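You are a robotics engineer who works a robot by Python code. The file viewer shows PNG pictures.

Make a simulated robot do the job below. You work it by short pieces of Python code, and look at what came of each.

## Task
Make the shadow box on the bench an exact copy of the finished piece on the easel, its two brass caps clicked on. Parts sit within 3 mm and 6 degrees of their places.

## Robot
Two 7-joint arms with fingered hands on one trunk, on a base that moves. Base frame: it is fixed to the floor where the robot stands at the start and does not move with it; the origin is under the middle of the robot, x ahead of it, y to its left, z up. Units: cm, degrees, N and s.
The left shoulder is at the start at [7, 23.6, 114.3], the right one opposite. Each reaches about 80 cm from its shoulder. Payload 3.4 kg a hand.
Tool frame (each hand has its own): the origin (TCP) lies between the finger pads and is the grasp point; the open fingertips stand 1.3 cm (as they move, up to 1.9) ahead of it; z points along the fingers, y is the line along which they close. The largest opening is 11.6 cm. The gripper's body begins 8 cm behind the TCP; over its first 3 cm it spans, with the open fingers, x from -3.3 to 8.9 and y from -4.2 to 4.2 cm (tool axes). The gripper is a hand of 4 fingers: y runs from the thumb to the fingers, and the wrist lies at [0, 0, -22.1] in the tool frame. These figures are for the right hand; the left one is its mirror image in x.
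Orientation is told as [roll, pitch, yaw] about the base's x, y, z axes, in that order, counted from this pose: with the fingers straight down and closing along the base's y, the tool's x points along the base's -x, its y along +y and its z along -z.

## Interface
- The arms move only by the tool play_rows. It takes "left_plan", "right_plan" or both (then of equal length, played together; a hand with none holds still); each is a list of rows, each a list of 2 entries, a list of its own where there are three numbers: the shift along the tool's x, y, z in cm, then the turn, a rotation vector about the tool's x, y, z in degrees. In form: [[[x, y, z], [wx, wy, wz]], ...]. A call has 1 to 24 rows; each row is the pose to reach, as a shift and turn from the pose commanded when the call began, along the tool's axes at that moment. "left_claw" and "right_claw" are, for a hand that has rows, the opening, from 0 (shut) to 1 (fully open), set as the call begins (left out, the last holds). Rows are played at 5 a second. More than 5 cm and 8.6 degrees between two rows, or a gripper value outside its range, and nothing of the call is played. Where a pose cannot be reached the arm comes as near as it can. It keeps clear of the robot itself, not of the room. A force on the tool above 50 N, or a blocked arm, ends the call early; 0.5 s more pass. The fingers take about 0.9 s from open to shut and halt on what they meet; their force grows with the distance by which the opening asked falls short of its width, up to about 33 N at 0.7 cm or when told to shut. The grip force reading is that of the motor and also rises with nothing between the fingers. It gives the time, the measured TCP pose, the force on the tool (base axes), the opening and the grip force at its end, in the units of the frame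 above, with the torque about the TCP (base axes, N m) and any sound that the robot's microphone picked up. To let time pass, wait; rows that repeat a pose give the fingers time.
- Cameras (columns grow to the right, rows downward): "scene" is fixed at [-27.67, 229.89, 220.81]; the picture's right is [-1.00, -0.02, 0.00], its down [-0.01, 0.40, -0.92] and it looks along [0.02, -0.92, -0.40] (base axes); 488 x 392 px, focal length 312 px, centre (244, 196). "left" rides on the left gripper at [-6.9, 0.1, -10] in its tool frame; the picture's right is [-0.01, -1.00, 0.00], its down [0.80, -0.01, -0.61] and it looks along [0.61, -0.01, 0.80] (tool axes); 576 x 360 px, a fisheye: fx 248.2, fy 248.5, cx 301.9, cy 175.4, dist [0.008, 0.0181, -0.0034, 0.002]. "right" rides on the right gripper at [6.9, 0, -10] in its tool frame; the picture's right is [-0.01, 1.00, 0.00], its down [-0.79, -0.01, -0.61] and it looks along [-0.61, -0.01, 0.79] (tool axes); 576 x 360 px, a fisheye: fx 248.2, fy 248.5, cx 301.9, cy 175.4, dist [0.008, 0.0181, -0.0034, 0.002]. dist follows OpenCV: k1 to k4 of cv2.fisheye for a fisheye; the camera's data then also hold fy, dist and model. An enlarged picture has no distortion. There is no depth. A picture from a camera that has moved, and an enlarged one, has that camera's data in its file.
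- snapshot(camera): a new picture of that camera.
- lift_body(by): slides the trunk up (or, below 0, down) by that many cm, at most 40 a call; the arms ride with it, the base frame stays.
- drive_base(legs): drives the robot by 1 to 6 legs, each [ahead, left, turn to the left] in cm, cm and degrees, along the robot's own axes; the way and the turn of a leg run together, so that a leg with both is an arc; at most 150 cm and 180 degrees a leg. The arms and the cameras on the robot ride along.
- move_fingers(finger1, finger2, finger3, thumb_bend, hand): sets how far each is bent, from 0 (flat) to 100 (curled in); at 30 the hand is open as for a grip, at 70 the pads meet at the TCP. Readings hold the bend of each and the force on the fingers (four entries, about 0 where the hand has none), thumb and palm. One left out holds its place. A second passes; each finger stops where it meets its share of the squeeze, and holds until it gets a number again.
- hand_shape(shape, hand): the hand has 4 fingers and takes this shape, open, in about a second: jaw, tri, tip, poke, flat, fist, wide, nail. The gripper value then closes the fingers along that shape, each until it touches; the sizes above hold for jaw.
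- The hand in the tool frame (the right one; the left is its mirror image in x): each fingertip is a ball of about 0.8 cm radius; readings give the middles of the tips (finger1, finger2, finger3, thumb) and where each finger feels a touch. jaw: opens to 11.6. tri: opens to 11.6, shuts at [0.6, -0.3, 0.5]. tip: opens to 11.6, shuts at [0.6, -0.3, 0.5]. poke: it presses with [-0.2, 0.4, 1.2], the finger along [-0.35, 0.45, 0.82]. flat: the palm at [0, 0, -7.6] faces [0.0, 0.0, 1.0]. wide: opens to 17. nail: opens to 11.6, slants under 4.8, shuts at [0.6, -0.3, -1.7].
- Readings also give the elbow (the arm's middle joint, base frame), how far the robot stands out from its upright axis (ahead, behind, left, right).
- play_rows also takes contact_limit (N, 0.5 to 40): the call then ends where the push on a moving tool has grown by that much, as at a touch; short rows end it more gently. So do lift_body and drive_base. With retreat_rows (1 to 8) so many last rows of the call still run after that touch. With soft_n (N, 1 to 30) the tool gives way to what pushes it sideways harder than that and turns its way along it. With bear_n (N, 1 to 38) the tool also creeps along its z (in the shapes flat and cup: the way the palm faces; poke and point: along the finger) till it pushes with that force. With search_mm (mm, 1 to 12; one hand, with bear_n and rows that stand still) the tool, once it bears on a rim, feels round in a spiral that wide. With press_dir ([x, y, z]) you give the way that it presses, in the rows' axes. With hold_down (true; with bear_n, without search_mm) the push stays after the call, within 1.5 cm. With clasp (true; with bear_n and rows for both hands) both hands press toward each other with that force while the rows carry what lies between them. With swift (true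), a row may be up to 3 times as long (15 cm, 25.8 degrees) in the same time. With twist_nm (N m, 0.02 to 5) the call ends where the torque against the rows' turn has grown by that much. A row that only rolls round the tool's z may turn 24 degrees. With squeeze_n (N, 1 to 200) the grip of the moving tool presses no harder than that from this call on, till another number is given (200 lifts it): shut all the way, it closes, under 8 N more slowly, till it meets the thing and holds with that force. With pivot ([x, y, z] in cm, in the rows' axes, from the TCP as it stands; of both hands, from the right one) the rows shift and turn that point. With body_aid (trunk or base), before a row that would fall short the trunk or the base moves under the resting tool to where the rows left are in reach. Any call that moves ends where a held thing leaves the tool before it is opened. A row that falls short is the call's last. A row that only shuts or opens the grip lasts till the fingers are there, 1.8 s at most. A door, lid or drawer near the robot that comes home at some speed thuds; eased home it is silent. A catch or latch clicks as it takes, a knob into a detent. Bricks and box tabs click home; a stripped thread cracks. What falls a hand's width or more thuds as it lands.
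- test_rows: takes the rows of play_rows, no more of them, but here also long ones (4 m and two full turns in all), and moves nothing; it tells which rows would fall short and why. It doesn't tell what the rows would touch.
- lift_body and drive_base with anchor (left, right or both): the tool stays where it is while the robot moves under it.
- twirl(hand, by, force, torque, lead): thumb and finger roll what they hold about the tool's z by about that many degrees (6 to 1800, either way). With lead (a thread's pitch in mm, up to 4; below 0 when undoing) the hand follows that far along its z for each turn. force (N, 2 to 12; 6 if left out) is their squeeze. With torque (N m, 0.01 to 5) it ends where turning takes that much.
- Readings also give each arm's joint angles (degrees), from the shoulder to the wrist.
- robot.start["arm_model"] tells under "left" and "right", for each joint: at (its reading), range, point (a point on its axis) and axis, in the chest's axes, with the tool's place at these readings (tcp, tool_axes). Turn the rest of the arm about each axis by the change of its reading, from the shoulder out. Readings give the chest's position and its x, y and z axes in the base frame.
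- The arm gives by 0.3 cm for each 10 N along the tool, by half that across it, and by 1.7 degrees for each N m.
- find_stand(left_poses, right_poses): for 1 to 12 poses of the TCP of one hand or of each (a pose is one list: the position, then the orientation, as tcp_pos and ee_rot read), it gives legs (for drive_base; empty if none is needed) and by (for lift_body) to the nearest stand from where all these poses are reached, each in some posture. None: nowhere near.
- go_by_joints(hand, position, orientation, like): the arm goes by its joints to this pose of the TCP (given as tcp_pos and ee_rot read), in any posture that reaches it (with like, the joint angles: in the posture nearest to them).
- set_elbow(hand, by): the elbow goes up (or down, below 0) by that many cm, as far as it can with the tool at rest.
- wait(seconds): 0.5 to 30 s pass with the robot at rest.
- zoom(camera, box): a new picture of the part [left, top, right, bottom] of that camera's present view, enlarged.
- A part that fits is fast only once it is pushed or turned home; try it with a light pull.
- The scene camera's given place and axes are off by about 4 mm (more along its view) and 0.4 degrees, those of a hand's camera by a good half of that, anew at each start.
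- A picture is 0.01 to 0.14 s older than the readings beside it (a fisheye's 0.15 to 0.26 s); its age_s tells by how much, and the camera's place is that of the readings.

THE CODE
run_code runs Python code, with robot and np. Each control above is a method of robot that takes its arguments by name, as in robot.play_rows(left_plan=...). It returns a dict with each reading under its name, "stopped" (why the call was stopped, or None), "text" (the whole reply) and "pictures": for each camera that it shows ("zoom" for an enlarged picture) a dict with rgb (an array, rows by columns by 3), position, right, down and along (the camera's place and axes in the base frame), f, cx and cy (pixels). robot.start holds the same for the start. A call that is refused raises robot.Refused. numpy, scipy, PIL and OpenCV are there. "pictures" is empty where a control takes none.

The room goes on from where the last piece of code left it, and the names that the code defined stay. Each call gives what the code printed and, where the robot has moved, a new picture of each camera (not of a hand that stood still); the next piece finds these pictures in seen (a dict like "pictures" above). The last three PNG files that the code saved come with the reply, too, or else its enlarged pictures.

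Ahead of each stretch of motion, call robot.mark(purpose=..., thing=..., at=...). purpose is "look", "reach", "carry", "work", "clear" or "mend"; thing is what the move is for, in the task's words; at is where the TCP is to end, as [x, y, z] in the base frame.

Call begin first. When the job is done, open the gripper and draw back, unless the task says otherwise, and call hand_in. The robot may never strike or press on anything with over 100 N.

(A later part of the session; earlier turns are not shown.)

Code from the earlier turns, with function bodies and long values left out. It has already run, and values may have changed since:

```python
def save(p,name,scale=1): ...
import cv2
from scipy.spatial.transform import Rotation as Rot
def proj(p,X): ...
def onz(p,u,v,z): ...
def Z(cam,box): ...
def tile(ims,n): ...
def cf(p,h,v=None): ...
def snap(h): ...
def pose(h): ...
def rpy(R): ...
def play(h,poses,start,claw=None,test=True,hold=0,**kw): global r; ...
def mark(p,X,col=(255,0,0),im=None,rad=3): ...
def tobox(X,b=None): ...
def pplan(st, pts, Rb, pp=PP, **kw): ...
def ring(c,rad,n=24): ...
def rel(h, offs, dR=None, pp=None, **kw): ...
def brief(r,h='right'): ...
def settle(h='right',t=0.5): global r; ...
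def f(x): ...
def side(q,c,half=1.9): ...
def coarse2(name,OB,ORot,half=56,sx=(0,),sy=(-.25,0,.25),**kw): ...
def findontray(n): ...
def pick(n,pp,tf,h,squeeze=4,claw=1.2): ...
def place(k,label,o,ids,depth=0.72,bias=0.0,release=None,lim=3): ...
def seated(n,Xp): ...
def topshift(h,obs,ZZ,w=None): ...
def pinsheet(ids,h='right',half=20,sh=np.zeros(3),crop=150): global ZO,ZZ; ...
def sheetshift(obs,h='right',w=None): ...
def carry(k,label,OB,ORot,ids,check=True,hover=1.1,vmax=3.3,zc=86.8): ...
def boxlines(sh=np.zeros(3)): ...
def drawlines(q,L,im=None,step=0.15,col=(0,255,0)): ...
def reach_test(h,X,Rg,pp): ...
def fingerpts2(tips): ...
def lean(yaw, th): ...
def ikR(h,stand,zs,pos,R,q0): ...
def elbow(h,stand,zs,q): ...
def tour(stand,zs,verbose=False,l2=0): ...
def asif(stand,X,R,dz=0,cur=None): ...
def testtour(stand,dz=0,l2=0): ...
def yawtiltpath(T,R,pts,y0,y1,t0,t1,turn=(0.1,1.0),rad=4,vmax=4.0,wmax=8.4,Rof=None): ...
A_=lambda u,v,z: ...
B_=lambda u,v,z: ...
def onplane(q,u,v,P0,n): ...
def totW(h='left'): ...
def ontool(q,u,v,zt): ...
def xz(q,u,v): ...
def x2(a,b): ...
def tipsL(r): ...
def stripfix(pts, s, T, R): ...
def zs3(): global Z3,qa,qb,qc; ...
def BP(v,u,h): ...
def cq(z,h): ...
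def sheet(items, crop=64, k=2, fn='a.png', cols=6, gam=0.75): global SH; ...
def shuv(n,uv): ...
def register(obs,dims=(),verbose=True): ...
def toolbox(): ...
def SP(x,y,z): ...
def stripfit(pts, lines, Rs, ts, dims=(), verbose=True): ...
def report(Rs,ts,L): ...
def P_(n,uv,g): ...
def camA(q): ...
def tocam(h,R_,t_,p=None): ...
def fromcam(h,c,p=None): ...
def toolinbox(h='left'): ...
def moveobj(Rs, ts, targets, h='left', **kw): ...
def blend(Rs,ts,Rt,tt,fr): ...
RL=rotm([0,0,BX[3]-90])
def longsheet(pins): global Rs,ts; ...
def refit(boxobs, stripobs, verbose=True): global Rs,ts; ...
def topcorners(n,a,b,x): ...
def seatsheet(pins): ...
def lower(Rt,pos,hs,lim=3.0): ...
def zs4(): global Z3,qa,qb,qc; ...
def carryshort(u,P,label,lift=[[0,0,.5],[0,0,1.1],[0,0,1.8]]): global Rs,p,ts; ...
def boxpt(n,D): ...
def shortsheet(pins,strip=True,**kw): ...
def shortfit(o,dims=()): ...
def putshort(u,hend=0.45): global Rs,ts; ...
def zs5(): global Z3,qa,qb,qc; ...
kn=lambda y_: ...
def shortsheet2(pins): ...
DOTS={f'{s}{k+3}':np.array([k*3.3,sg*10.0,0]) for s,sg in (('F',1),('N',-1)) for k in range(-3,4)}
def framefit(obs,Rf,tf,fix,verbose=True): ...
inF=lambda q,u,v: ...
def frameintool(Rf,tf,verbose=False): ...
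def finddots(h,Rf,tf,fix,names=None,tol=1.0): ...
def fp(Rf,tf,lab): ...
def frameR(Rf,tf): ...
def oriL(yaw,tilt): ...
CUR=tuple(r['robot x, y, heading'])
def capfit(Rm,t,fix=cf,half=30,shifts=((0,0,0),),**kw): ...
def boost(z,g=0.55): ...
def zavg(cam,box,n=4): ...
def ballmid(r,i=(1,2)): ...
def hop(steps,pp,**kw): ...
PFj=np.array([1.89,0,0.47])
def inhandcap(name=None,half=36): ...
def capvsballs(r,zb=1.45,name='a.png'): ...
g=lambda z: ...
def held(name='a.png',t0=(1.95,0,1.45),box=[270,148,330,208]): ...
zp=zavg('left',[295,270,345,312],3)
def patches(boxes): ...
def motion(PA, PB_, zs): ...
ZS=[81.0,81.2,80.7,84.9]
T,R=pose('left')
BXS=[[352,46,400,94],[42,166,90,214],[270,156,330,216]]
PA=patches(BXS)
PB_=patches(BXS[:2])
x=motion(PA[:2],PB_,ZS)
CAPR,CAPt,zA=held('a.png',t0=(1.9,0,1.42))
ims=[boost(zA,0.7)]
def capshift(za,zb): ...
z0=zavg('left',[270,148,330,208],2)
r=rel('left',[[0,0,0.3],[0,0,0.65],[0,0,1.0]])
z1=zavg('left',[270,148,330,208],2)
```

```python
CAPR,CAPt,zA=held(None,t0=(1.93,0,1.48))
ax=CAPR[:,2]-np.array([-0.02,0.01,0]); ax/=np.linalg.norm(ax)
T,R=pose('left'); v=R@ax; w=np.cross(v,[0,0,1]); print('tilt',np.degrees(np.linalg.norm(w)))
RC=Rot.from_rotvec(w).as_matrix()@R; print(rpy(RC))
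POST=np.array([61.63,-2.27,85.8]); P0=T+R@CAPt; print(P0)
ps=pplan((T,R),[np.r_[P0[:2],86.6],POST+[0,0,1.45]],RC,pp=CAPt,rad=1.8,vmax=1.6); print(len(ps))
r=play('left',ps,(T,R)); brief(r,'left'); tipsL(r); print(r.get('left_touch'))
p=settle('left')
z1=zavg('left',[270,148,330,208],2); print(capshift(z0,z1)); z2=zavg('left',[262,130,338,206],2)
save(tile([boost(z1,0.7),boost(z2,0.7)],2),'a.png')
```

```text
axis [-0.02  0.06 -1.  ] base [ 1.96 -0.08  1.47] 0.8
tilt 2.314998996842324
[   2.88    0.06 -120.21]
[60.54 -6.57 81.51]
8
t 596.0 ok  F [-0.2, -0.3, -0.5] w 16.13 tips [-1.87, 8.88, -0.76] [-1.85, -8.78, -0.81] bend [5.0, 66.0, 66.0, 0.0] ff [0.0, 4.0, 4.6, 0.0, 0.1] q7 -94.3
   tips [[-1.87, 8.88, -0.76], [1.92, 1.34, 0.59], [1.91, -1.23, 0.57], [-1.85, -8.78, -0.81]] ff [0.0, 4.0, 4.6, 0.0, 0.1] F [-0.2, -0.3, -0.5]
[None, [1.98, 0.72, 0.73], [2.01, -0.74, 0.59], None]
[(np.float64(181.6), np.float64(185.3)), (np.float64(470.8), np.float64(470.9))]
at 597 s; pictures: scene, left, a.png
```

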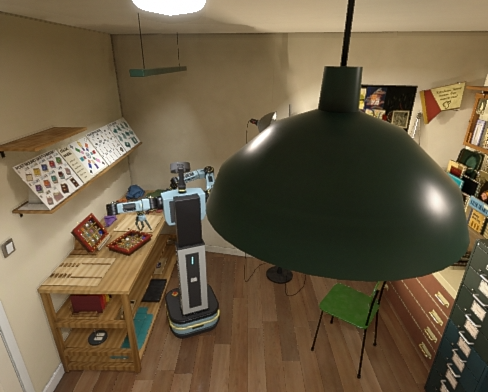

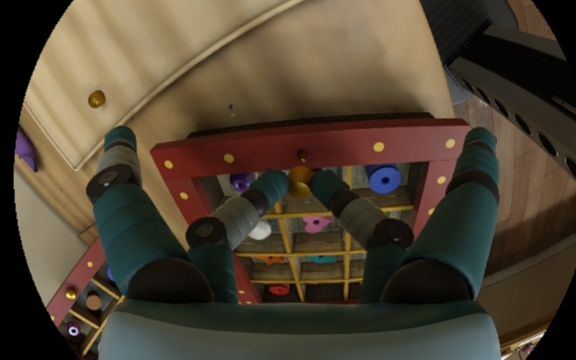

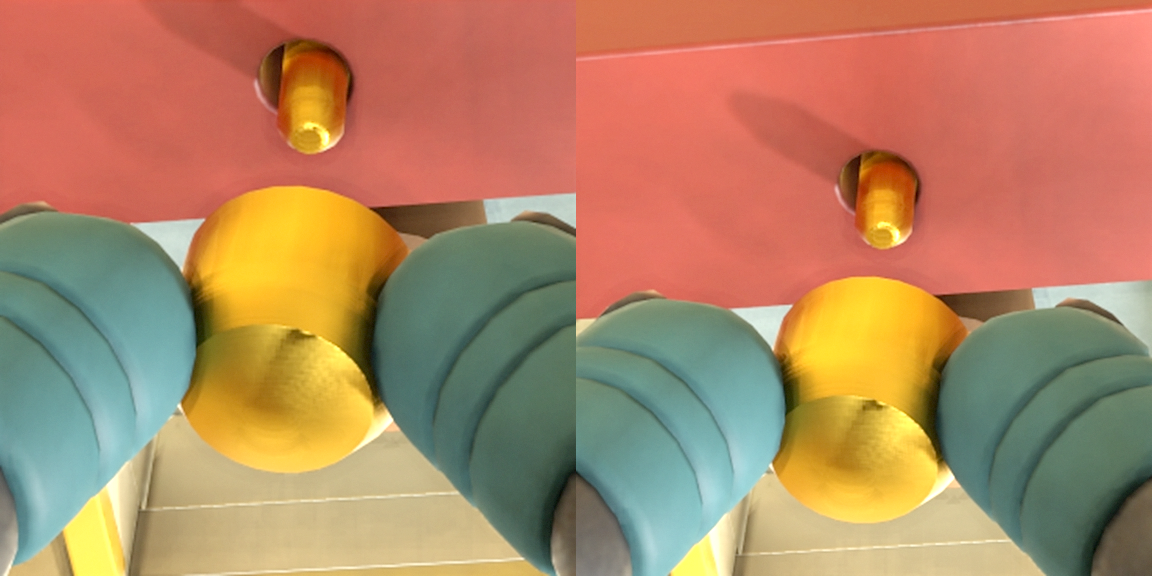

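```python
CAPR,CAPt,zA=held('b.png',t0=(1.93,-0.08,1.47)); T,R=pose('left')
obs=finddots('left',RL,BP(0.07,0,4.3),cf); print(list(obs))
Rf,tf=framefit(obs,RL,BP(0.07,0,4.3),cf); print(tf,tobox(tf),Rf[:,2],{k:v for k,v in DOTS.items() if k[0]=='h'})
q=cf(z1,'left')
for k in [k for k in DOTS if k[0]=='h']: print(k,tf+Rf@DOTS[k],proj(q,tf+Rf@DOTS[k]))
print('cap base',T+R@CAPt,'axis',R@CAPR[:,2])
for z in (85.6,85.7,85.8,85.9): print(z,onz(q,310,137,z),onz(cf(zp,'left'),254,317,z))
for z in (84.8,84.9,85.0,85.1): print(z,onz(q,304,79,z))
```

```text
axis [-0.02  0.13 -0.99] base [ 1.97 -0.12  1.48] 0.79
['l F0', 'l F5', 'l N0', 'l R0', 'l R1', 'l R2']
{'l F0': [0.0, -0.4], 'l F5': [0.5, 0.3], 'l N0': [-0.7, -0.1], 'l R0': [0.2, -0.0], 'l R1': [-1.4, 0.1], 'l R2': [1.6, 0.2]}
[66.78  9.58 85.35] [ 0.18 -0.19 85.35] [ 0.  0. -1.] {'hL': array([12.99,  0.  ,  0.  ]), 'hR': array([-12.99,   0.  ,   0.  ])}
hL [71.83 21.55 85.41] [[ 516.67 1580.69]]
hR [61.74 -2.39 85.3 ] [[303.95  81.49]]
cap base [61.77 -2.15 87.45] axis [ 0.06 -0.06  1.  ]
85.6 [61.83 -2.11 85.6 ] [61.83 -1.92 85.6 ]
85.7 [61.79 -2.17 85.7 ] [61.73 -2.11 85.7 ]
85.8 [61.75 -2.23 85.8 ] [61.63 -2.3  85.8 ]
85.9 [61.71 -2.28 85.9 ] [61.54 -2.49 85.9 ]
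84.8 [61.91 -2.15 84.8 ]
84.9 [61.87 -2.2  84.9 ]
85.0 [61.83 -2.25 85.  ]
85.1 [61.8  -2.31 85.1 ]
at 597 s; pictures: b.png
```

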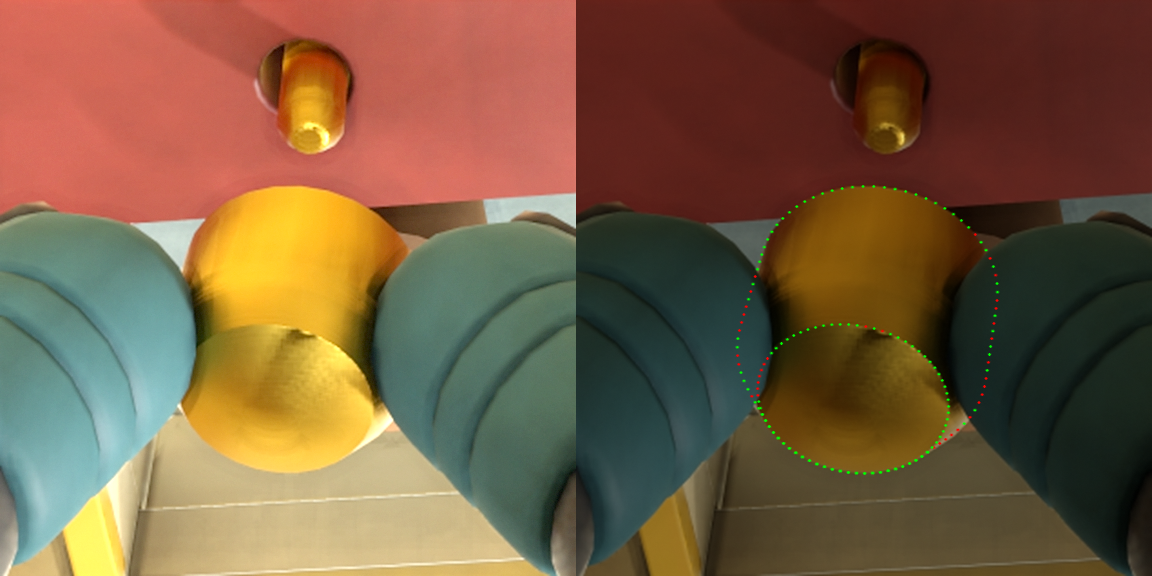

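```python
PR_off=np.array([61.67,-2.365,86.03])-tf; PRf=Rf.T@PR_off
def level():
    ax=CAPR[:,2]-np.array([-0.02,0.01,0]); ax/=np.linalg.norm(ax); T,R=pose('left'); w=np.cross(R@ax,[0,0,1]); return np.degrees(w)
d=tf+Rf@PRf-(T+R@CAPt); w=level(); print(d,w)
r=rel('left',[[d[0]*.6,d[1]*.6,-0.3],[d[0],d[1],-0.7],[d[0],d[1],d[2]+0.42]],dR=w,pp=CAPt,hold=1); tipsL(r); print(r.get('left_touch'),r['stopped'])
def overpost(PRf,tf0):
    global CAPR,CAPt,zA
    CAPR,CAPt,zA=held(None,t0=CAPt); T,R=pose('left')
    obs=finddots('left',Rf,tf0,cf); Rf_,tf_=framefit(obs,Rf,tf0,cf,verbose=False)
    d=tf_+Rf_@PRf-(T+R@CAPt); print(len(obs),'tip - cap base',d,'in tool',R.T@d,'tilt',level())
    z2=zavg('left',[262,130,338,206],2); tip=tf_+Rf_@PRf
    save(mark(cf(z2,'left'),[tip,tip-[0,0,0.73],T+R@CAPt],im=boost(z2,0.7),col=(0,0,255)),'a.png'); return d,tf_
d,tf=overpost(PRf,tf)
```

```text
[-0.1  -0.22 -1.42] [-2.04 -3.35  0.  ]
   tips [[-1.87, 8.88, -0.76], [1.92, 1.34, 0.59], [1.91, -1.23, 0.57], [-1.85, -8.78, -0.81]] ff [0.0, 3.8, 4.0, 0.1, 0.0] F [-0.2, 0.4, 0.0]
[None, [2.03, 0.74, 0.79], [1.93, -0.71, 0.66], None] None
axis [ 0.02  0.23 -0.97] base [ 2.01 -0.2   1.59] 0.8
5 tip - cap base [ 0.09 -0.05 -0.56] in tool [-0.    0.03  0.57] tilt [-1.49 -6.35  0.  ]
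at 597 s; pictures: scene, left, a.png
```

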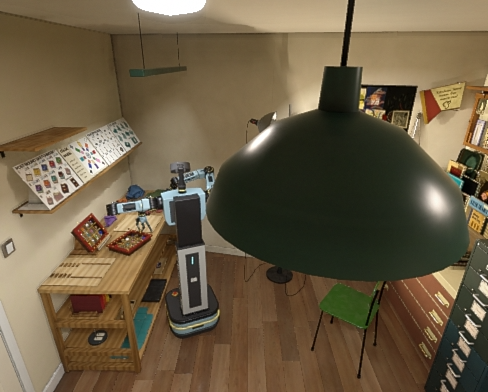

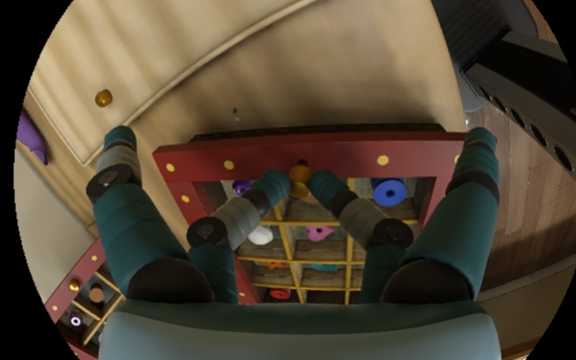

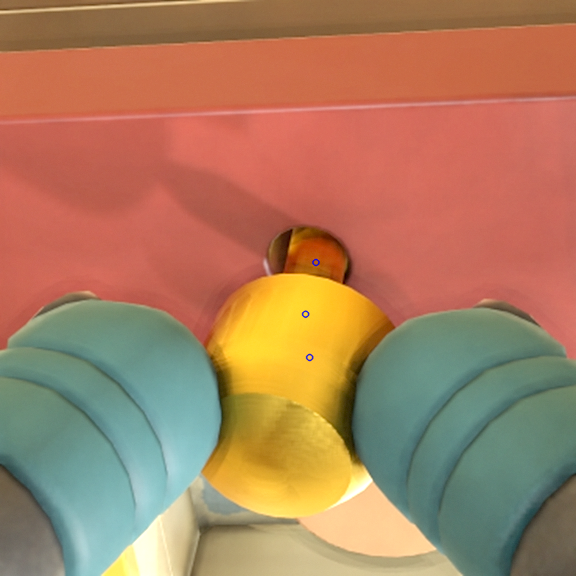

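```python
robot.mark(purpose='work',thing='first brass cap',at=[float(x) for x in pose('left')[0]+[0.07,-0.04,-1.2]])
r=rel('left',[[0.07,-0.04,-0.45],[0.07,-0.04,-0.75],[0.07,-0.04,-1.0],[0.07,-0.04,-1.25]],contact_limit=4,soft_n=2); brief(r,'left'); tipsL(r); print(r.get('left_touch'),r['stopped'])
d,tf=overpost(PRf,tf)
```

```text
t 599.1 STOP stopped in row 4 (left hand): the force on the tool changed by as much as was asked; the c F [-1.2, 0.3, 2.7] w 16.13 tips [-1.87, 8.88, -0.76] [-1.85, -8.78, -0.81] bend [5.0, 66.0, 66.0, 0.0] ff [0.0, 5.1, 5.1, 0.1, 0.0] q7 -88.6
   tips [[-1.87, 8.88, -0.76], [1.92, 1.34, 0.59], [1.91, -1.23, 0.57], [-1.85, -8.78, -0.81]] ff [0.0, 5.1, 5.1, 0.1, 0.0] F [-1.2, 0.3, 2.7]
[None, [2.02, 0.69, 0.79], [1.94, -0.61, 0.67], None] stopped in row 4 (left hand): the force on the tool changed by as much as was asked; the commanded pose now lies on the row's line, as far along as the tool got
axis [-0.06  0.2  -0.98] base [ 2.1  -0.19  1.51] 0.8
4 tip - cap base [0.05 0.02 0.51] in tool [ 0.04  0.09 -0.51] tilt [-4.19 -2.4   0.  ]
at 599 s; pictures: scene, left, a.png
```

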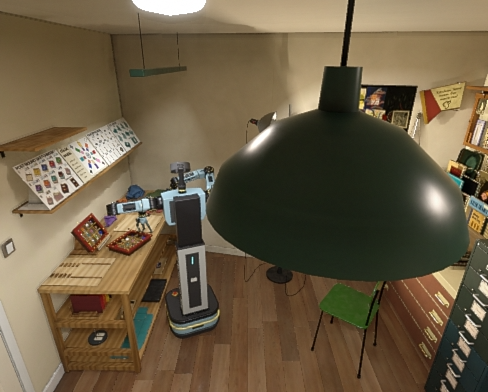

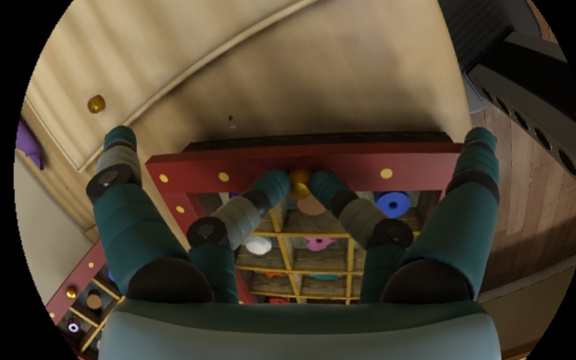

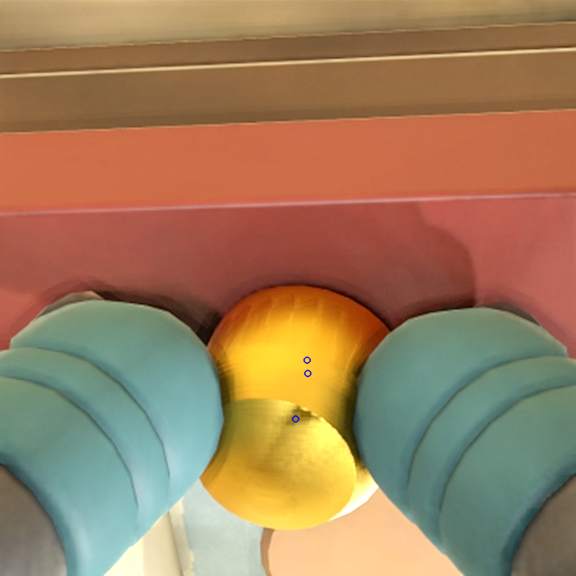

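```python
T,R=pose('left'); dn=(R.T@[0,0,-1]).tolist()
r=robot.play_rows(left_plan=[[[0,0,0],[0,0,0]]]*7,bear_n=12,press_dir=dn); brief(r,'left'); tipsL(r); print(r.get('left_touch'),r['stopped'])
d,tf=overpost(PRf,tf)
```

```text
t 600.7 ok  F [-1.0, 0.1, 9.7] w 16.13 tips [-1.87, 8.88, -0.76] [-1.85, -8.78, -0.81] bend [5.0, 66.0, 67.0, 0.0] ff [0.0, 7.3, 8.5, 0.0, 0.1] q7 -88.3
   tips [[-1.87, 8.88, -0.76], [1.92, 1.34, 0.59], [1.9, -1.19, 0.48], [-1.85, -8.78, -0.81]] ff [0.0, 7.3, 8.5, 0.0, 0.1] F [-1.0, 0.1, 9.7]
[None, [1.98, 0.81, 0.85], [1.9, -0.88, 0.89], None] None
axis [-0.1   0.23 -0.97] base [ 2.18 -0.19  1.37] 0.82
4 tip - cap base [ 0.02 -0.02  0.56] in tool [-0.    0.09 -0.55] tilt [-7.38 -2.15  0.  ]
at 601 s; pictures: scene, a.png
```

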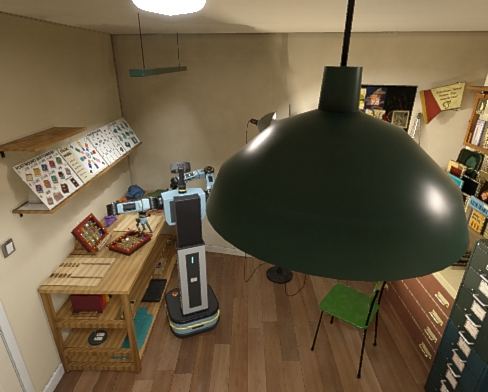

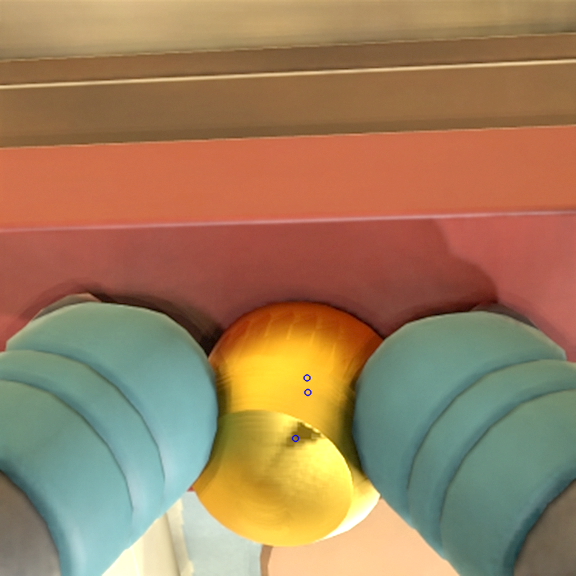

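```python
r=rel('left',[[0,0,0.25]]); tipsL(r)
r=robot.move_fingers(hand='left',finger2=60,finger3=60); brief(r,'left'); tipsL(r)
r=robot.wait(seconds=0.5); brief(r,'left')
d,tf=overpost(PRf,tf)
```

```text
tips [[-1.87, 8.88, -0.76], [1.92, 1.34, 0.59], [1.9, -1.27, 0.46], [-1.85, -8.78, -0.81]] ff [0.0, 5.3, 6.2, 0.1, 0.1] F [-1.0, 1.5, 6.5]
t 602.3 ok  F [1.2, -1.2, 4.8] w 16.13 tips [-1.87, 8.88, -0.76] [-1.85, -8.78, -0.81] bend [5.0, 60.0, 62.0, 0.0] ff [0.1, 0.0, 4.6, 0.1, 0.0] q7 -88.3
   tips [[-1.87, 8.88, -0.76], [1.86, 2.29, 0.61], [1.88, -1.95, 0.47], [-1.85, -8.78, -0.81]] ff [0.1, 0.0, 4.6, 0.1, 0.0] F [1.2, -1.2, 4.8]
t 602.8 ok  F [0.7, -0.7, 4.9] w 16.13 tips [-1.87, 8.88, -0.76] [-1.85, -8.78, -0.81] bend [5.0, 60.0, 62.0, 0.0] ff [0.0, 0.0, 5.2, 0.0, 0.0] q7 -88.3
axis [-0.03  0.11 -0.99] base [ 2.18 -0.06  1.32] 0.86
4 tip - cap base [-0.01  0.04  0.51] in tool [ 0.04  0.03 -0.51] tilt [-0.12  1.26  0.  ]
at 603 s; pictures: scene, a.png
```

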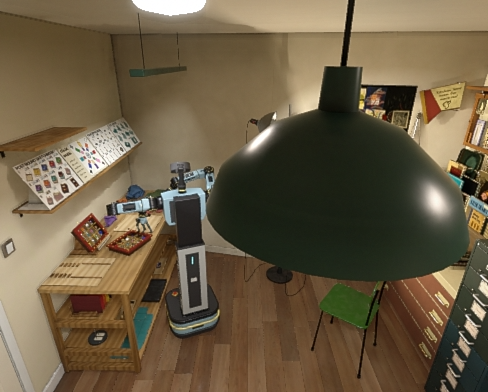

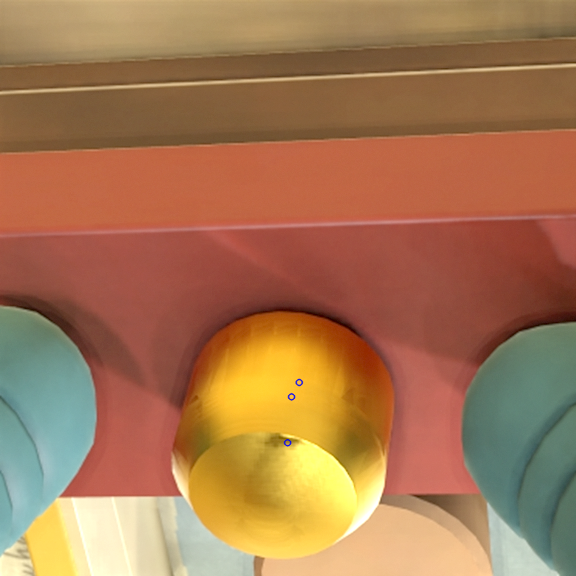

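```python
T,R=pose('left'); TOP=T+R@CAPt+[0,0,1.2]; tipw=tf+Rf@PRf; TOP[:2]=(TOP[:2]+tipw[:2])/2; print(TOP)
PP2=np.array([1.9,0,1.25]); P0=T+R@PP2; RG=oriL(-120,0)
robot.mark(purpose='work',thing='first brass cap',at=[float(x) for x in TOP-RG@PP2])
rv=Rot.from_matrix(RG@R.T).as_rotvec(); ps=[]
for s,zf in ((0.2,0.4),(0.65,0.8),(1,1)):
    Rn=Rot.from_rotvec(rv*s).as_matrix()@R; X=P0+(TOP+[0,0,0.7]-P0)*np.array([s,s,zf]); ps.append((X-Rn@PP2,Rn))
r=play('left',ps,(T,R)); brief(r,'left')
r=robot.play_rows(left_plan=[[[0,0,0],[0,0,0]]]*2,left_claw=0.0,squeeze_n=200); brief(r,'left'); tipsL(r)
p=snap('left'); T,R=pose('left')
obs=finddots('left',Rf,tf,cf); Rf_,tf=framefit(obs,Rf,tf,cf,verbose=False); tipw=tf+Rf_@PRf
print(len(obs),'top in tool',R.T@(tipw+[0,0,0.69]-T), rpy(R))
z2=zavg('left',[262,130,338,206],2); save(mark(cf(z2,'left'),[tipw+[0,0,0.69]]+list(ring(tipw-[0,0,0.51],0.8)),im=boost(z2,0.7),col=(0,0,255),rad=2),'a.png')
```

```text
[61.62 -2.43 86.55]
t 604.1 ok  F [0.4, 0.3, 0.4] w 16.13 tips [-1.87, 8.88, -0.76] [-1.85, -8.78, -0.81] bend [5.0, 60.0, 60.0, 0.0] ff [0.0, 0.0, 0.0, 0.0, 0.0] q7 -96.8
t 608.9 ok  F [-0.2, 0.5, -0.1] w 0.0 tips [-1.94, 0.61, 0.57] [-1.91, -0.48, 0.46] bend [70.0, 71.0, 71.0, 70.0] ff [0.1, 0.0, 0.0, 0.0, 0.1] q7 -96.9
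   tips [[-1.94, 0.61, 0.57], [1.92, 0.68, 0.54], [1.91, -0.45, 0.52], [-1.91, -0.48, 0.46]] ff [0.1, 0.0, 0.0, 0.0, 0.1] F [-0.2, 0.5, -0.1]
0 top in tool [ 1.8  -0.18  1.79] [   0.01   -0.13 -120.18]
at 609 s; pictures: scene, left, a.png
```

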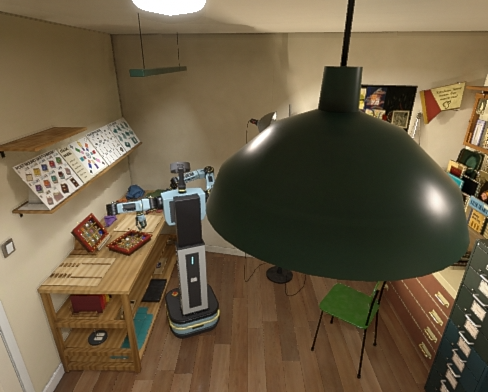

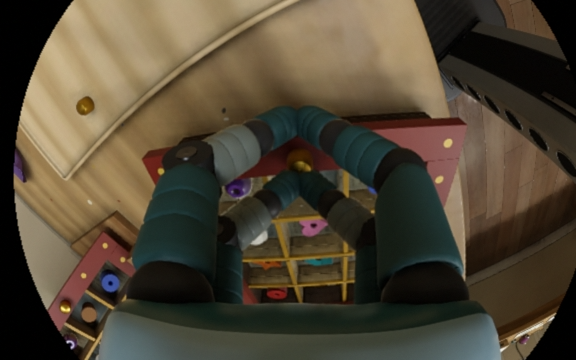

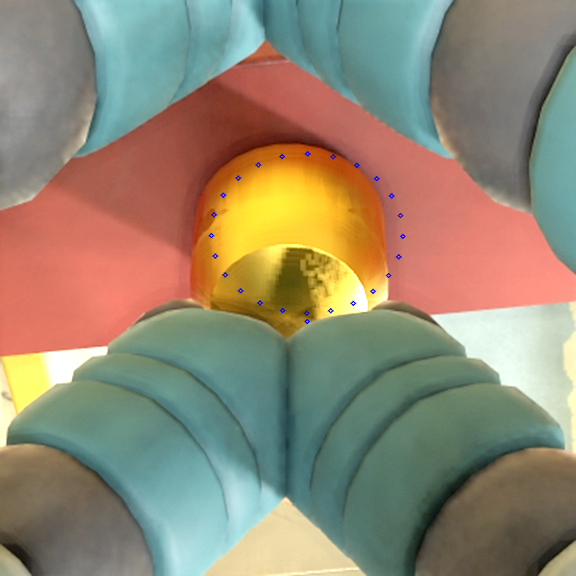

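```python
r=robot.play_rows(left_plan=[[[-0.1,-0.03,0.25],[0,0,0]]]+[[[-0.1,-0.03,0.4],[0,0,0]]]*9,bear_n=18); brief(r,'left'); tipsL(r); print(r.get('left_touch'),r['stopped'],r['left_tcp_pos'])
z2=zavg('left',[262,130,338,206],2); save(boost(z2,0.7),'a.png')
```

```text
t 611.4 ok  F [1.6, 1.0, 17.3] w 0.0 tips [-1.85, 0.68, 0.42] [-1.87, -0.19, 0.36] bend [71.0, 71.0, 72.0, 70.0] ff [0.1, 0.0, 0.0, 0.1, 0.1] q7 -96.1
  >> heard: snap
   tips [[-1.85, 0.68, 0.42], [1.9, 0.48, 0.49], [1.97, -0.35, 0.56], [-1.87, -0.19, 0.36]] ff [0.1, 0.0, 0.0, 0.1, 0.1] F [1.6, 1.0, 17.3]
None None [60.62, -3.99, 87.66]
at 611 s; pictures: scene, left, a.png
```

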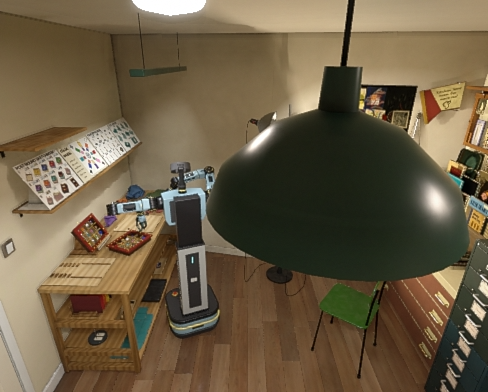

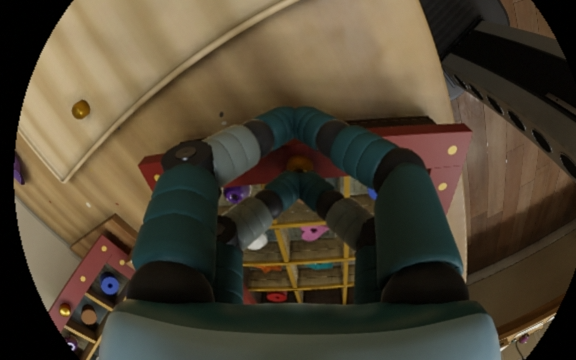

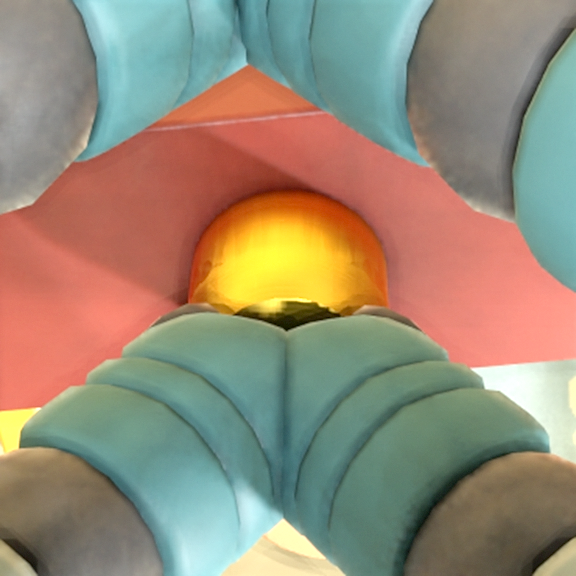

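```python
r=robot.play_rows(left_plan=[[[0,0,-0.4],[0,0,0]],[[0,0,-0.75],[0,0,0]]]); brief(r,'left'); print(r['left_tcp_pos'])
r=robot.play_rows(left_plan=[[[0,0,0],[0,0,0]],[[0,0,0.1],[0,0,0]],[[0,0,0.55],[0,0,0]],[[0,0,0.85],[0,0,0]],[[0,0,1.05],[0,0,0]],[[0,0,1.2],[0,0,0]]],left_claw=2.6/11.6,contact_limit=2); brief(r,'left'); tipsL(r); print(r.get('left_touch'),r['left_tcp_pos'])
CAPR,CAPt,zA=held('a.png',t0=(1.9,0,1.45))
```

```text
t 612.2 ok  F [-0.4, -0.4, -0.2] w 0.0 tips [-1.85, 0.68, 0.42] [-1.87, -0.19, 0.36] bend [71.0, 71.0, 72.0, 70.0] ff [0.0, 0.0, 0.1, 0.0, 0.1] q7 -96.4
[60.62, -4.12, 87.85]
t 614.4 ok  F [-0.8, -0.3, -0.5] w 2.46 tips [-1.8, 2.11, 0.48] [-1.87, -2.05, 0.46] bend [61.0, 61.0, 61.0, 62.0] ff [0.0, 0.0, 0.0, 0.0, 0.0] q7 -96.1
   tips [[-1.8, 2.11, 0.48], [1.86, 2.02, 0.51], [1.9, -2.16, 0.51], [-1.87, -2.05, 0.46]] ff [0.0, 0.0, 0.0, 0.0, 0.0] F [-0.8, -0.3, -0.5]
None [60.64, -4.06, 86.51]
axis [-0.05 -0.   -1.  ] base [ 1.89 -0.06  1.45] 0.86
at 614 s; pictures: scene, left, a.png
```

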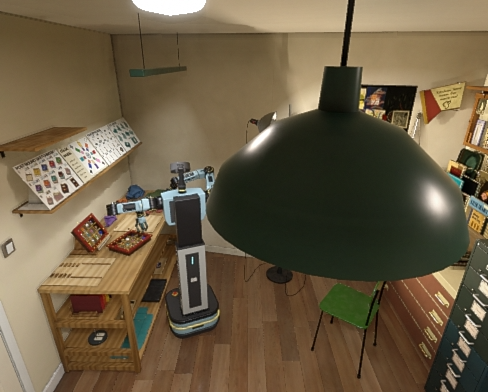

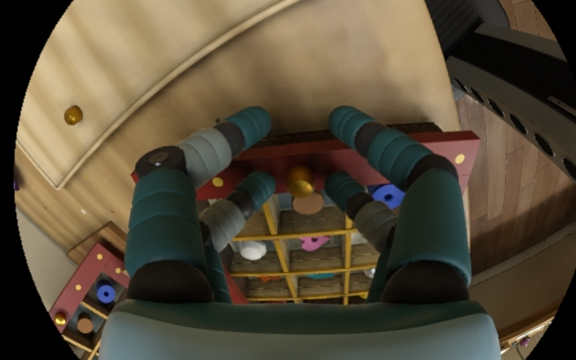

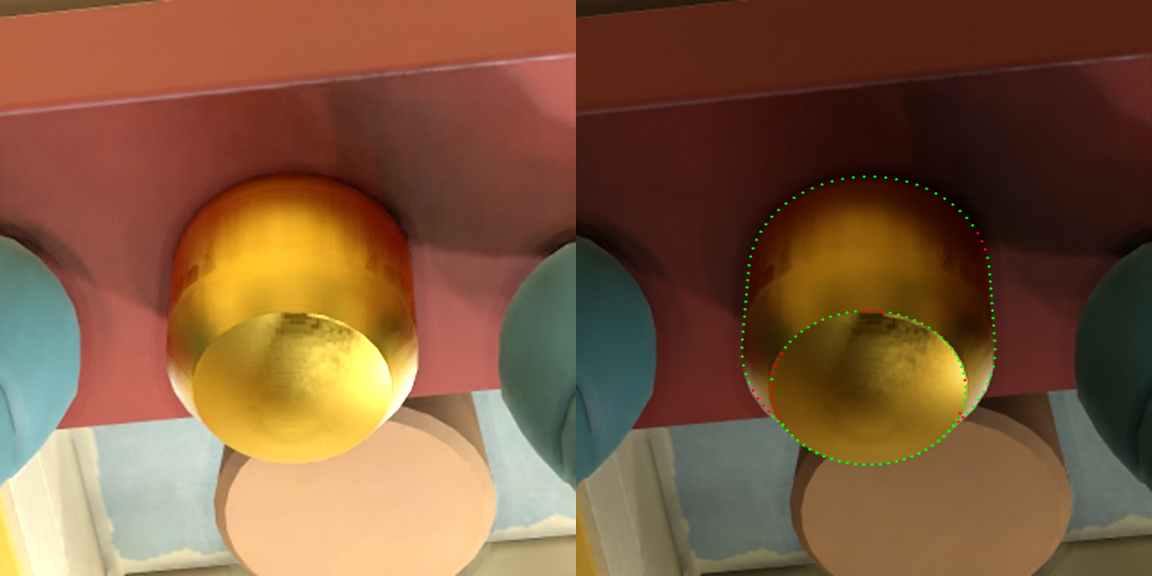

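```python
r=robot.play_rows(left_plan=[[[0,0,0.1],[0,0,0]],[[0,0,0.2],[0,0,0]]],contact_limit=2); tipsL(r); print(r.get('left_touch'),r['left_tcp_pos'],r['stopped'])
r=robot.play_rows(left_plan=[[[0,0,0],[0,0,0]]]*4,left_claw=0.5/11.6,squeeze_n=10); brief(r,'left'); tipsL(r); print(r.get('left_touch'),r['left_tcp_pos'],r.get('left_mean force'))
z0=zavg('left',[270,148,330,208],2)
r=robot.play_rows(left_plan=[[[0,0,-0.1],[0,0,0]],[[0,0,-0.2],[0,0,0]],[[0,0,-0.3],[0,0,0]],[[0,0,-0.3],[0,0,0]],[[0,0,-0.3],[0,0,0]]]); brief(r,'left'); tipsL(r); print(r.get('left_touch'),r['left_tcp_pos'],r.get('left_mean force'))
z1=zavg('left',[270,148,330,208],2); save(tile([boost(z0,0.7),boost(z1,0.7)],2),'a.png')
```

```text
tips [[-1.8, 2.11, 0.48], [1.86, 2.02, 0.51], [1.9, -2.16, 0.51], [-1.87, -2.05, 0.46]] ff [0.0, 1.8, 0.4, 0.0, 0.0] F [0.2, -0.9, 2.4]
[None, [1.9, 2.3, 1.32], [1.89, -2.31, 1.44], None] [60.61, -4.02, 86.37] stopped in row 2 (left hand): the force on the tool changed by as much as was asked; the commanded pose now lies on the row's line, as far along as the tool got
t 621.4 ok  F [-1.2, -1.3, -0.4] w 1.15 tips [-1.88, 0.39, 0.21] [-1.83, -0.77, 0.23] bend [73.0, 67.0, 67.0, 67.0] ff [0.0, 9.2, 9.0, 0.0, 0.0] q7 -96.0
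   tips [[-1.88, 0.39, 0.21], [1.98, 1.3, 0.44], [1.97, -1.34, 0.35], [-1.83, -0.77, 0.23]] ff [0.0, 9.2, 9.0, 0.0, 0.0] F [-1.2, -1.3, -0.4]
[None, [1.96, 0.85, 0.42], [1.92, -0.8, 0.3], None] [60.57, -3.99, 86.34] [-0.7, -1.27, 0.24]
t 623.3 ok  F [0.1, -2.3, 0.9] w 1.01 tips [-1.88, 0.53, 0.14] [-1.96, -1.03, 0.32] bend [72.0, 68.0, 68.0, 67.0] ff [0.1, 3.1, 3.1, 0.1, 0.0] q7 -96.1
   tips [[-1.88, 0.53, 0.14], [1.93, 1.2, 0.46], [1.87, -1.18, 0.39], [-1.96, -1.03, 0.32]] ff [0.1, 3.1, 3.1, 0.1, 0.0] F [0.1, -2.3, 0.9]
[None, [1.9, 0.63, 0.7], [2.07, -0.73, 0.74], None] [60.53, -3.89, 86.87] [-0.49, -1.19, 0.88]
at 623 s; pictures: scene, left, a.png
```

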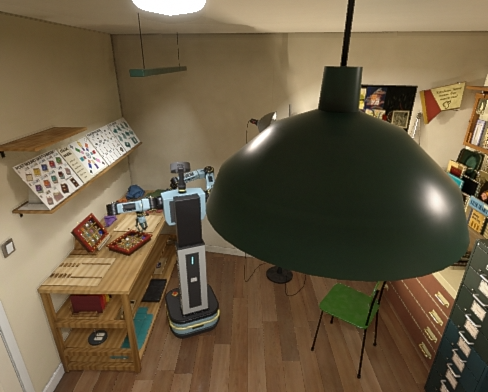

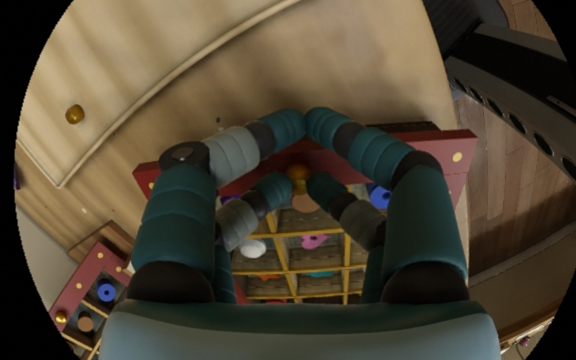

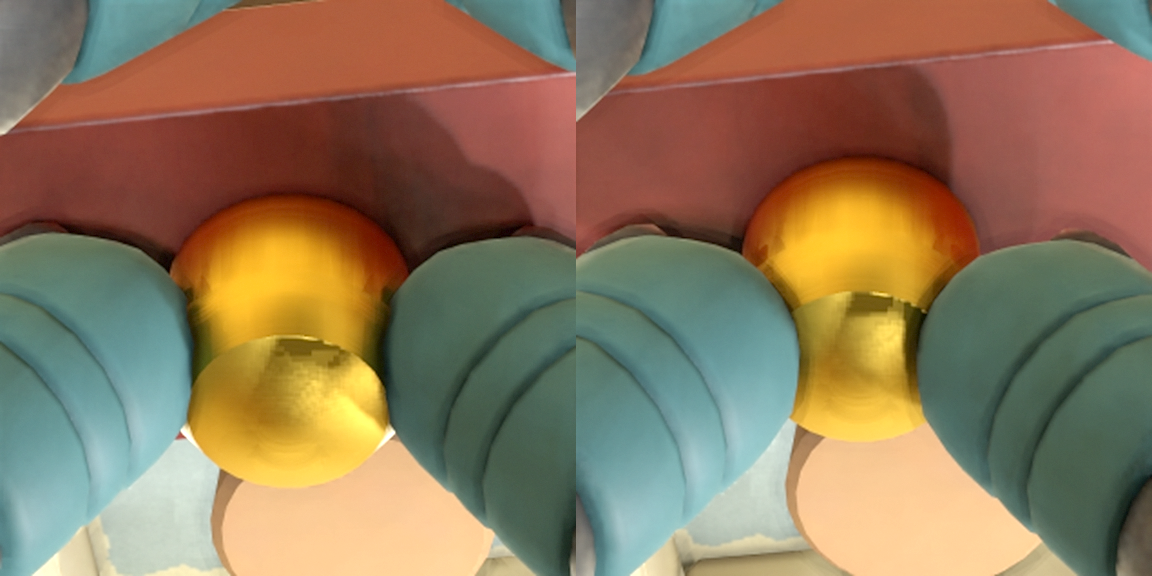

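```python
p=snap('left'); q=cf(p,'left'); print(onz(q,75,114,81.3),'corner',onz(q,61,187,81.2),'rim',onz(q,100,148,81.2),onz(q,200,60,81.2),'back rim',onz(q,25,140,81.2))
a=capfit(np.eye(3),onz(q,75,114,81.35)-[0,0,0.6],half=20,rot=(.01,.01,.01),tr=(.6,.6,.03)); print(a[1],a[3]); save(a[2],'a.png'); C2=a[1].copy()
q0=np.array(r['left_joint angles'])
for nm,X in [('cap2',C2+[0,0,0.9]),('rim',np.array([C2[0],-11,82])),('L',BP(0,12.99,5.2)),('Lhover',BP(0,12.99,7.5))]:
    for zs in [119.1,124]:
      for yaw in [-30,-60]:
        Rr=oriL(yaw,-2); a_=ikR('left',CUR,zs,X-Rr@PFj,Rr,q0); print(nm,zs,yaw,np.round(a_[0]),round(a_[1],2))
```

```text
[ 76.83 -15.31  81.3 ] corner [ 88.93 -12.39  81.2 ] rim [ 77.43 -11.43  81.2 ] [ 64.1  -10.89  81.2 ] back rim [ 87.62 -19.43  81.2 ]
[ 76.98 -15.33  80.75] 0.7931034482758621
cap2 119.1 -30 [  59.   66.  -75.   80. -101.   74.  -39.] 0.0
cap2 119.1 -60 [  59.   66.  -75.   80. -101.   73.  -68.] 0.0
cap2 124 -30 [  54.   62.  -76.   74. -103.   68.  -40.] 0.0
cap2 124 -60 [  55.   62.  -77.   74. -102.   67.  -70.] 0.0
rim 119.1 -30 [  57.   75.  -76.   89. -100.   71.  -38.] 0.0
rim 119.1 -60 [ 57.  75. -76.  89. -99.  70. -67.] 0.0
rim 124 -30 [  52.   71.  -77.   83. -101.   65.  -39.] 0.0
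rim 124 -60 [  53.   71.  -78.   83. -101.   64.  -68.] 0.0
L 119.1 -30 [  62.  140. -104.  126.  -91.   50.  -69.] 0.0
L 119.1 -60 [  62.  140. -104.  127.  -91.   49.  -98.] 0.0
L 124 -30 [  60.  132. -111.  121.  -96.   40.  -64.] 0.0
L 124 -60 [  58.  131. -110.  122.  -95.   39.  -93.] 0.0
Lhover 119.1 -30 [  63.  143. -101.  128.  -89.   54.  -70.] 0.0
Lhover 119.1 -60 [  63.  144. -101.  129.  -89.   54. -100.] 0.0
Lhover 124 -30 [  61.  136. -108.  124.  -94.   45.  -66.] 0.0
Lhover 124 -60 [  60.  135. -108.  125.  -93.   44.  -95.] 0.0
at 623 s; pictures: a.png
```

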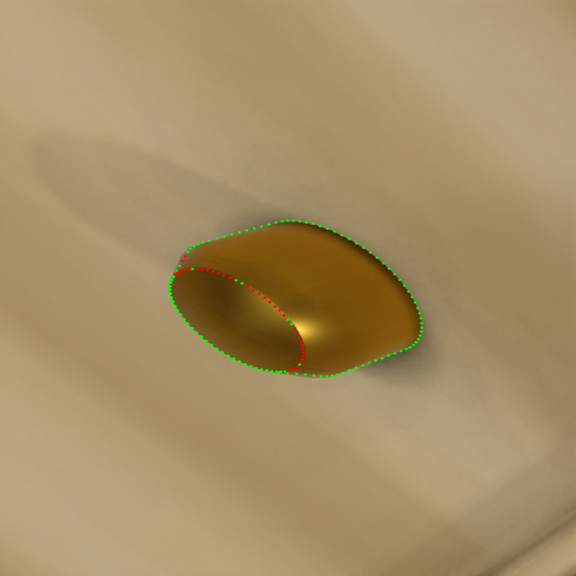

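```python
RG=oriL(-30,-1.5); PFj=np.array([1.89,0,0.5])
robot.mark(purpose='reach',thing='second brass cap',at=[float(x) for x in C2+[0,0,0.9]-RG@PFj])
st=pose('left'); P0=st[0]+st[1]@PFj
ps=pplan(st,[P0+[0,0,2.4],np.array([72.5,-12.5,88.6]),C2+[0,0,5.0],C2+[0,0,2.0]],RG,pp=PFj,turn=(0.1,0.8),rad=[1.5,3,2],vmax=3.0); print(len(ps))
# room to the frame, for fingertips, knuckles and camera
def clear(ps):
    m=9
    for T_,R_ in ps:
        for k in ([1.9,2.2,1.4],[1.9,-2.2,1.4],[-1.9,2.2,1.4],[-1.9,-2.2,1.4],[3.3,6,-2.5],[3.3,-6,-2.5],[-3.3,6,-2.5],[-3.3,-6,-2.5],[-8.9,0,-8]):
            v,u,z=tobox(T_+R_@np.array(k)); m=min(m,max(abs(v)-11.7,abs(u)-14.4,z-85.3))
    return m
print(clear(ps[2:]))
r=play('left',ps,st,claw=2.6/11.6); brief(r,'left')
p=settle('left'); tipsL(r)
CAPR,CAPt,zA=held('a.png',t0=(1.9,0,2.5),box=[268,135,332,199]); T,R=pose('left'); print(T+R@CAPt)
```

```text
19
2.375400567731205
t 627.9 ok  F [0.5, -0.1, -1.0] w 2.67 tips [-1.9, 2.21, 0.43] [-1.88, -2.09, 0.36] bend [61.0, 61.0, 61.0, 61.0] ff [0.0, 0.0, 0.0, 0.0, 0.0] q7 -38.4
   tips [[-1.9, 2.21, 0.43], [1.93, 2.08, 0.5], [1.88, -2.1, 0.48], [-1.88, -2.09, 0.36]] ff [0.0, 0.0, 0.0, 0.0, 0.0] F [-0.6, -0.3, 0.8]
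axis [-0.08  0.   -1.  ] base [1.76 0.09 2.5 ] 0.91
[ 77.22 -15.38  80.81]
at 628 s; pictures: scene, left, a.png
```

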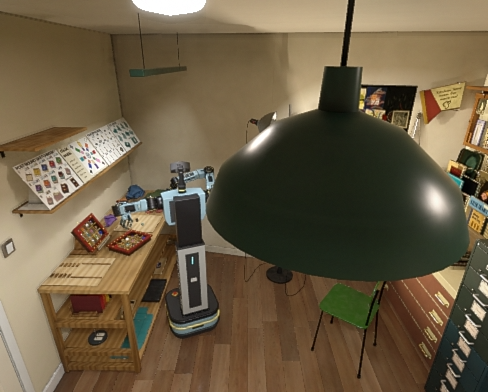

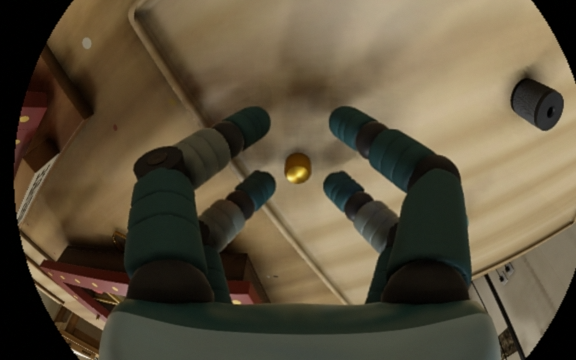

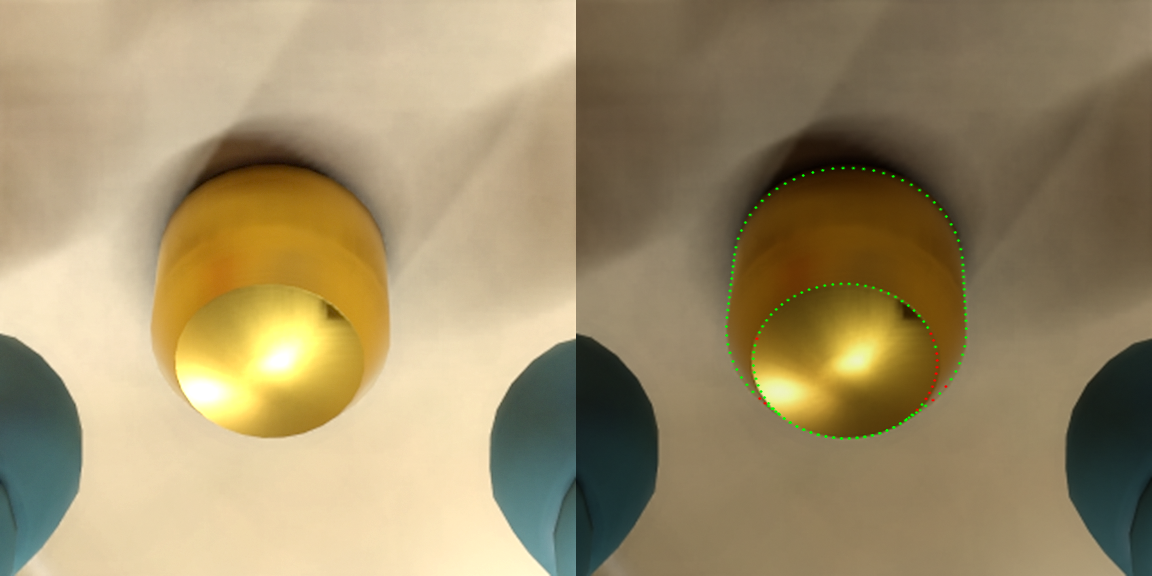

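```python
d=CAPt-np.array([1.9,-0.02,1.35]); print(d)
rows=[[[d[0]*.8,d[1]*.8,0.45],[0,0,0]]]+[[[d[0],d[1],d[2]+k],[0,0,0]] for k in (-0.25,-0.05,0.1,0.25,0.4)]
r=robot.play_rows(left_plan=rows,contact_limit=2); tipsL(r); print(r.get('left_touch'),r['stopped'],r['left_tcp_pos'])
CAPR,CAPt,zA=held('a.png',t0=(1.9,0,1.33)); T,R=pose('left'); print(T+R@CAPt)
zr=zavg('left',[250,190,340,280],3); zr2=zavg('left',[135,40,215,120],3)
q=cf(zr,'left'); im=boost(zr,0.8); q2=cf(zr2,'left'); im2=boost(zr2,0.8)
for y,col in ((-11.0,(255,0,0)),(-11.5,(0,0,255)),(-12.0,(0,160,0))):
    X=[[x,y,81.25] for x in np.arange(70,88,0.4)]; im=mark(q,X,col,im,rad=2); im2=mark(q2,X,col,im2,rad=2)
save(tile([im,im2],2),'b.png')
```

```text
[-0.14  0.11  1.15]
   tips [[-1.9, 2.21, 0.43], [1.93, 2.08, 0.5], [1.88, -2.1, 0.48], [-1.88, -2.09, 0.36]] ff [0.0, 0.3, 0.0, 0.0, 0.0] F [-0.4, -0.1, 0.2]
None stopped in row 6 (left hand): the force on the tool changed by as much as was asked; the commanded pose now lies on the row's line, as far along as the tool got [78.88, -16.28, 82.04]
axis [-0.07  0.   -1.  ] base [1.89 0.01 1.3 ] 0.89
[ 77.09 -15.27  80.72]
at 630 s; pictures: scene, left, a.png, b.png
```

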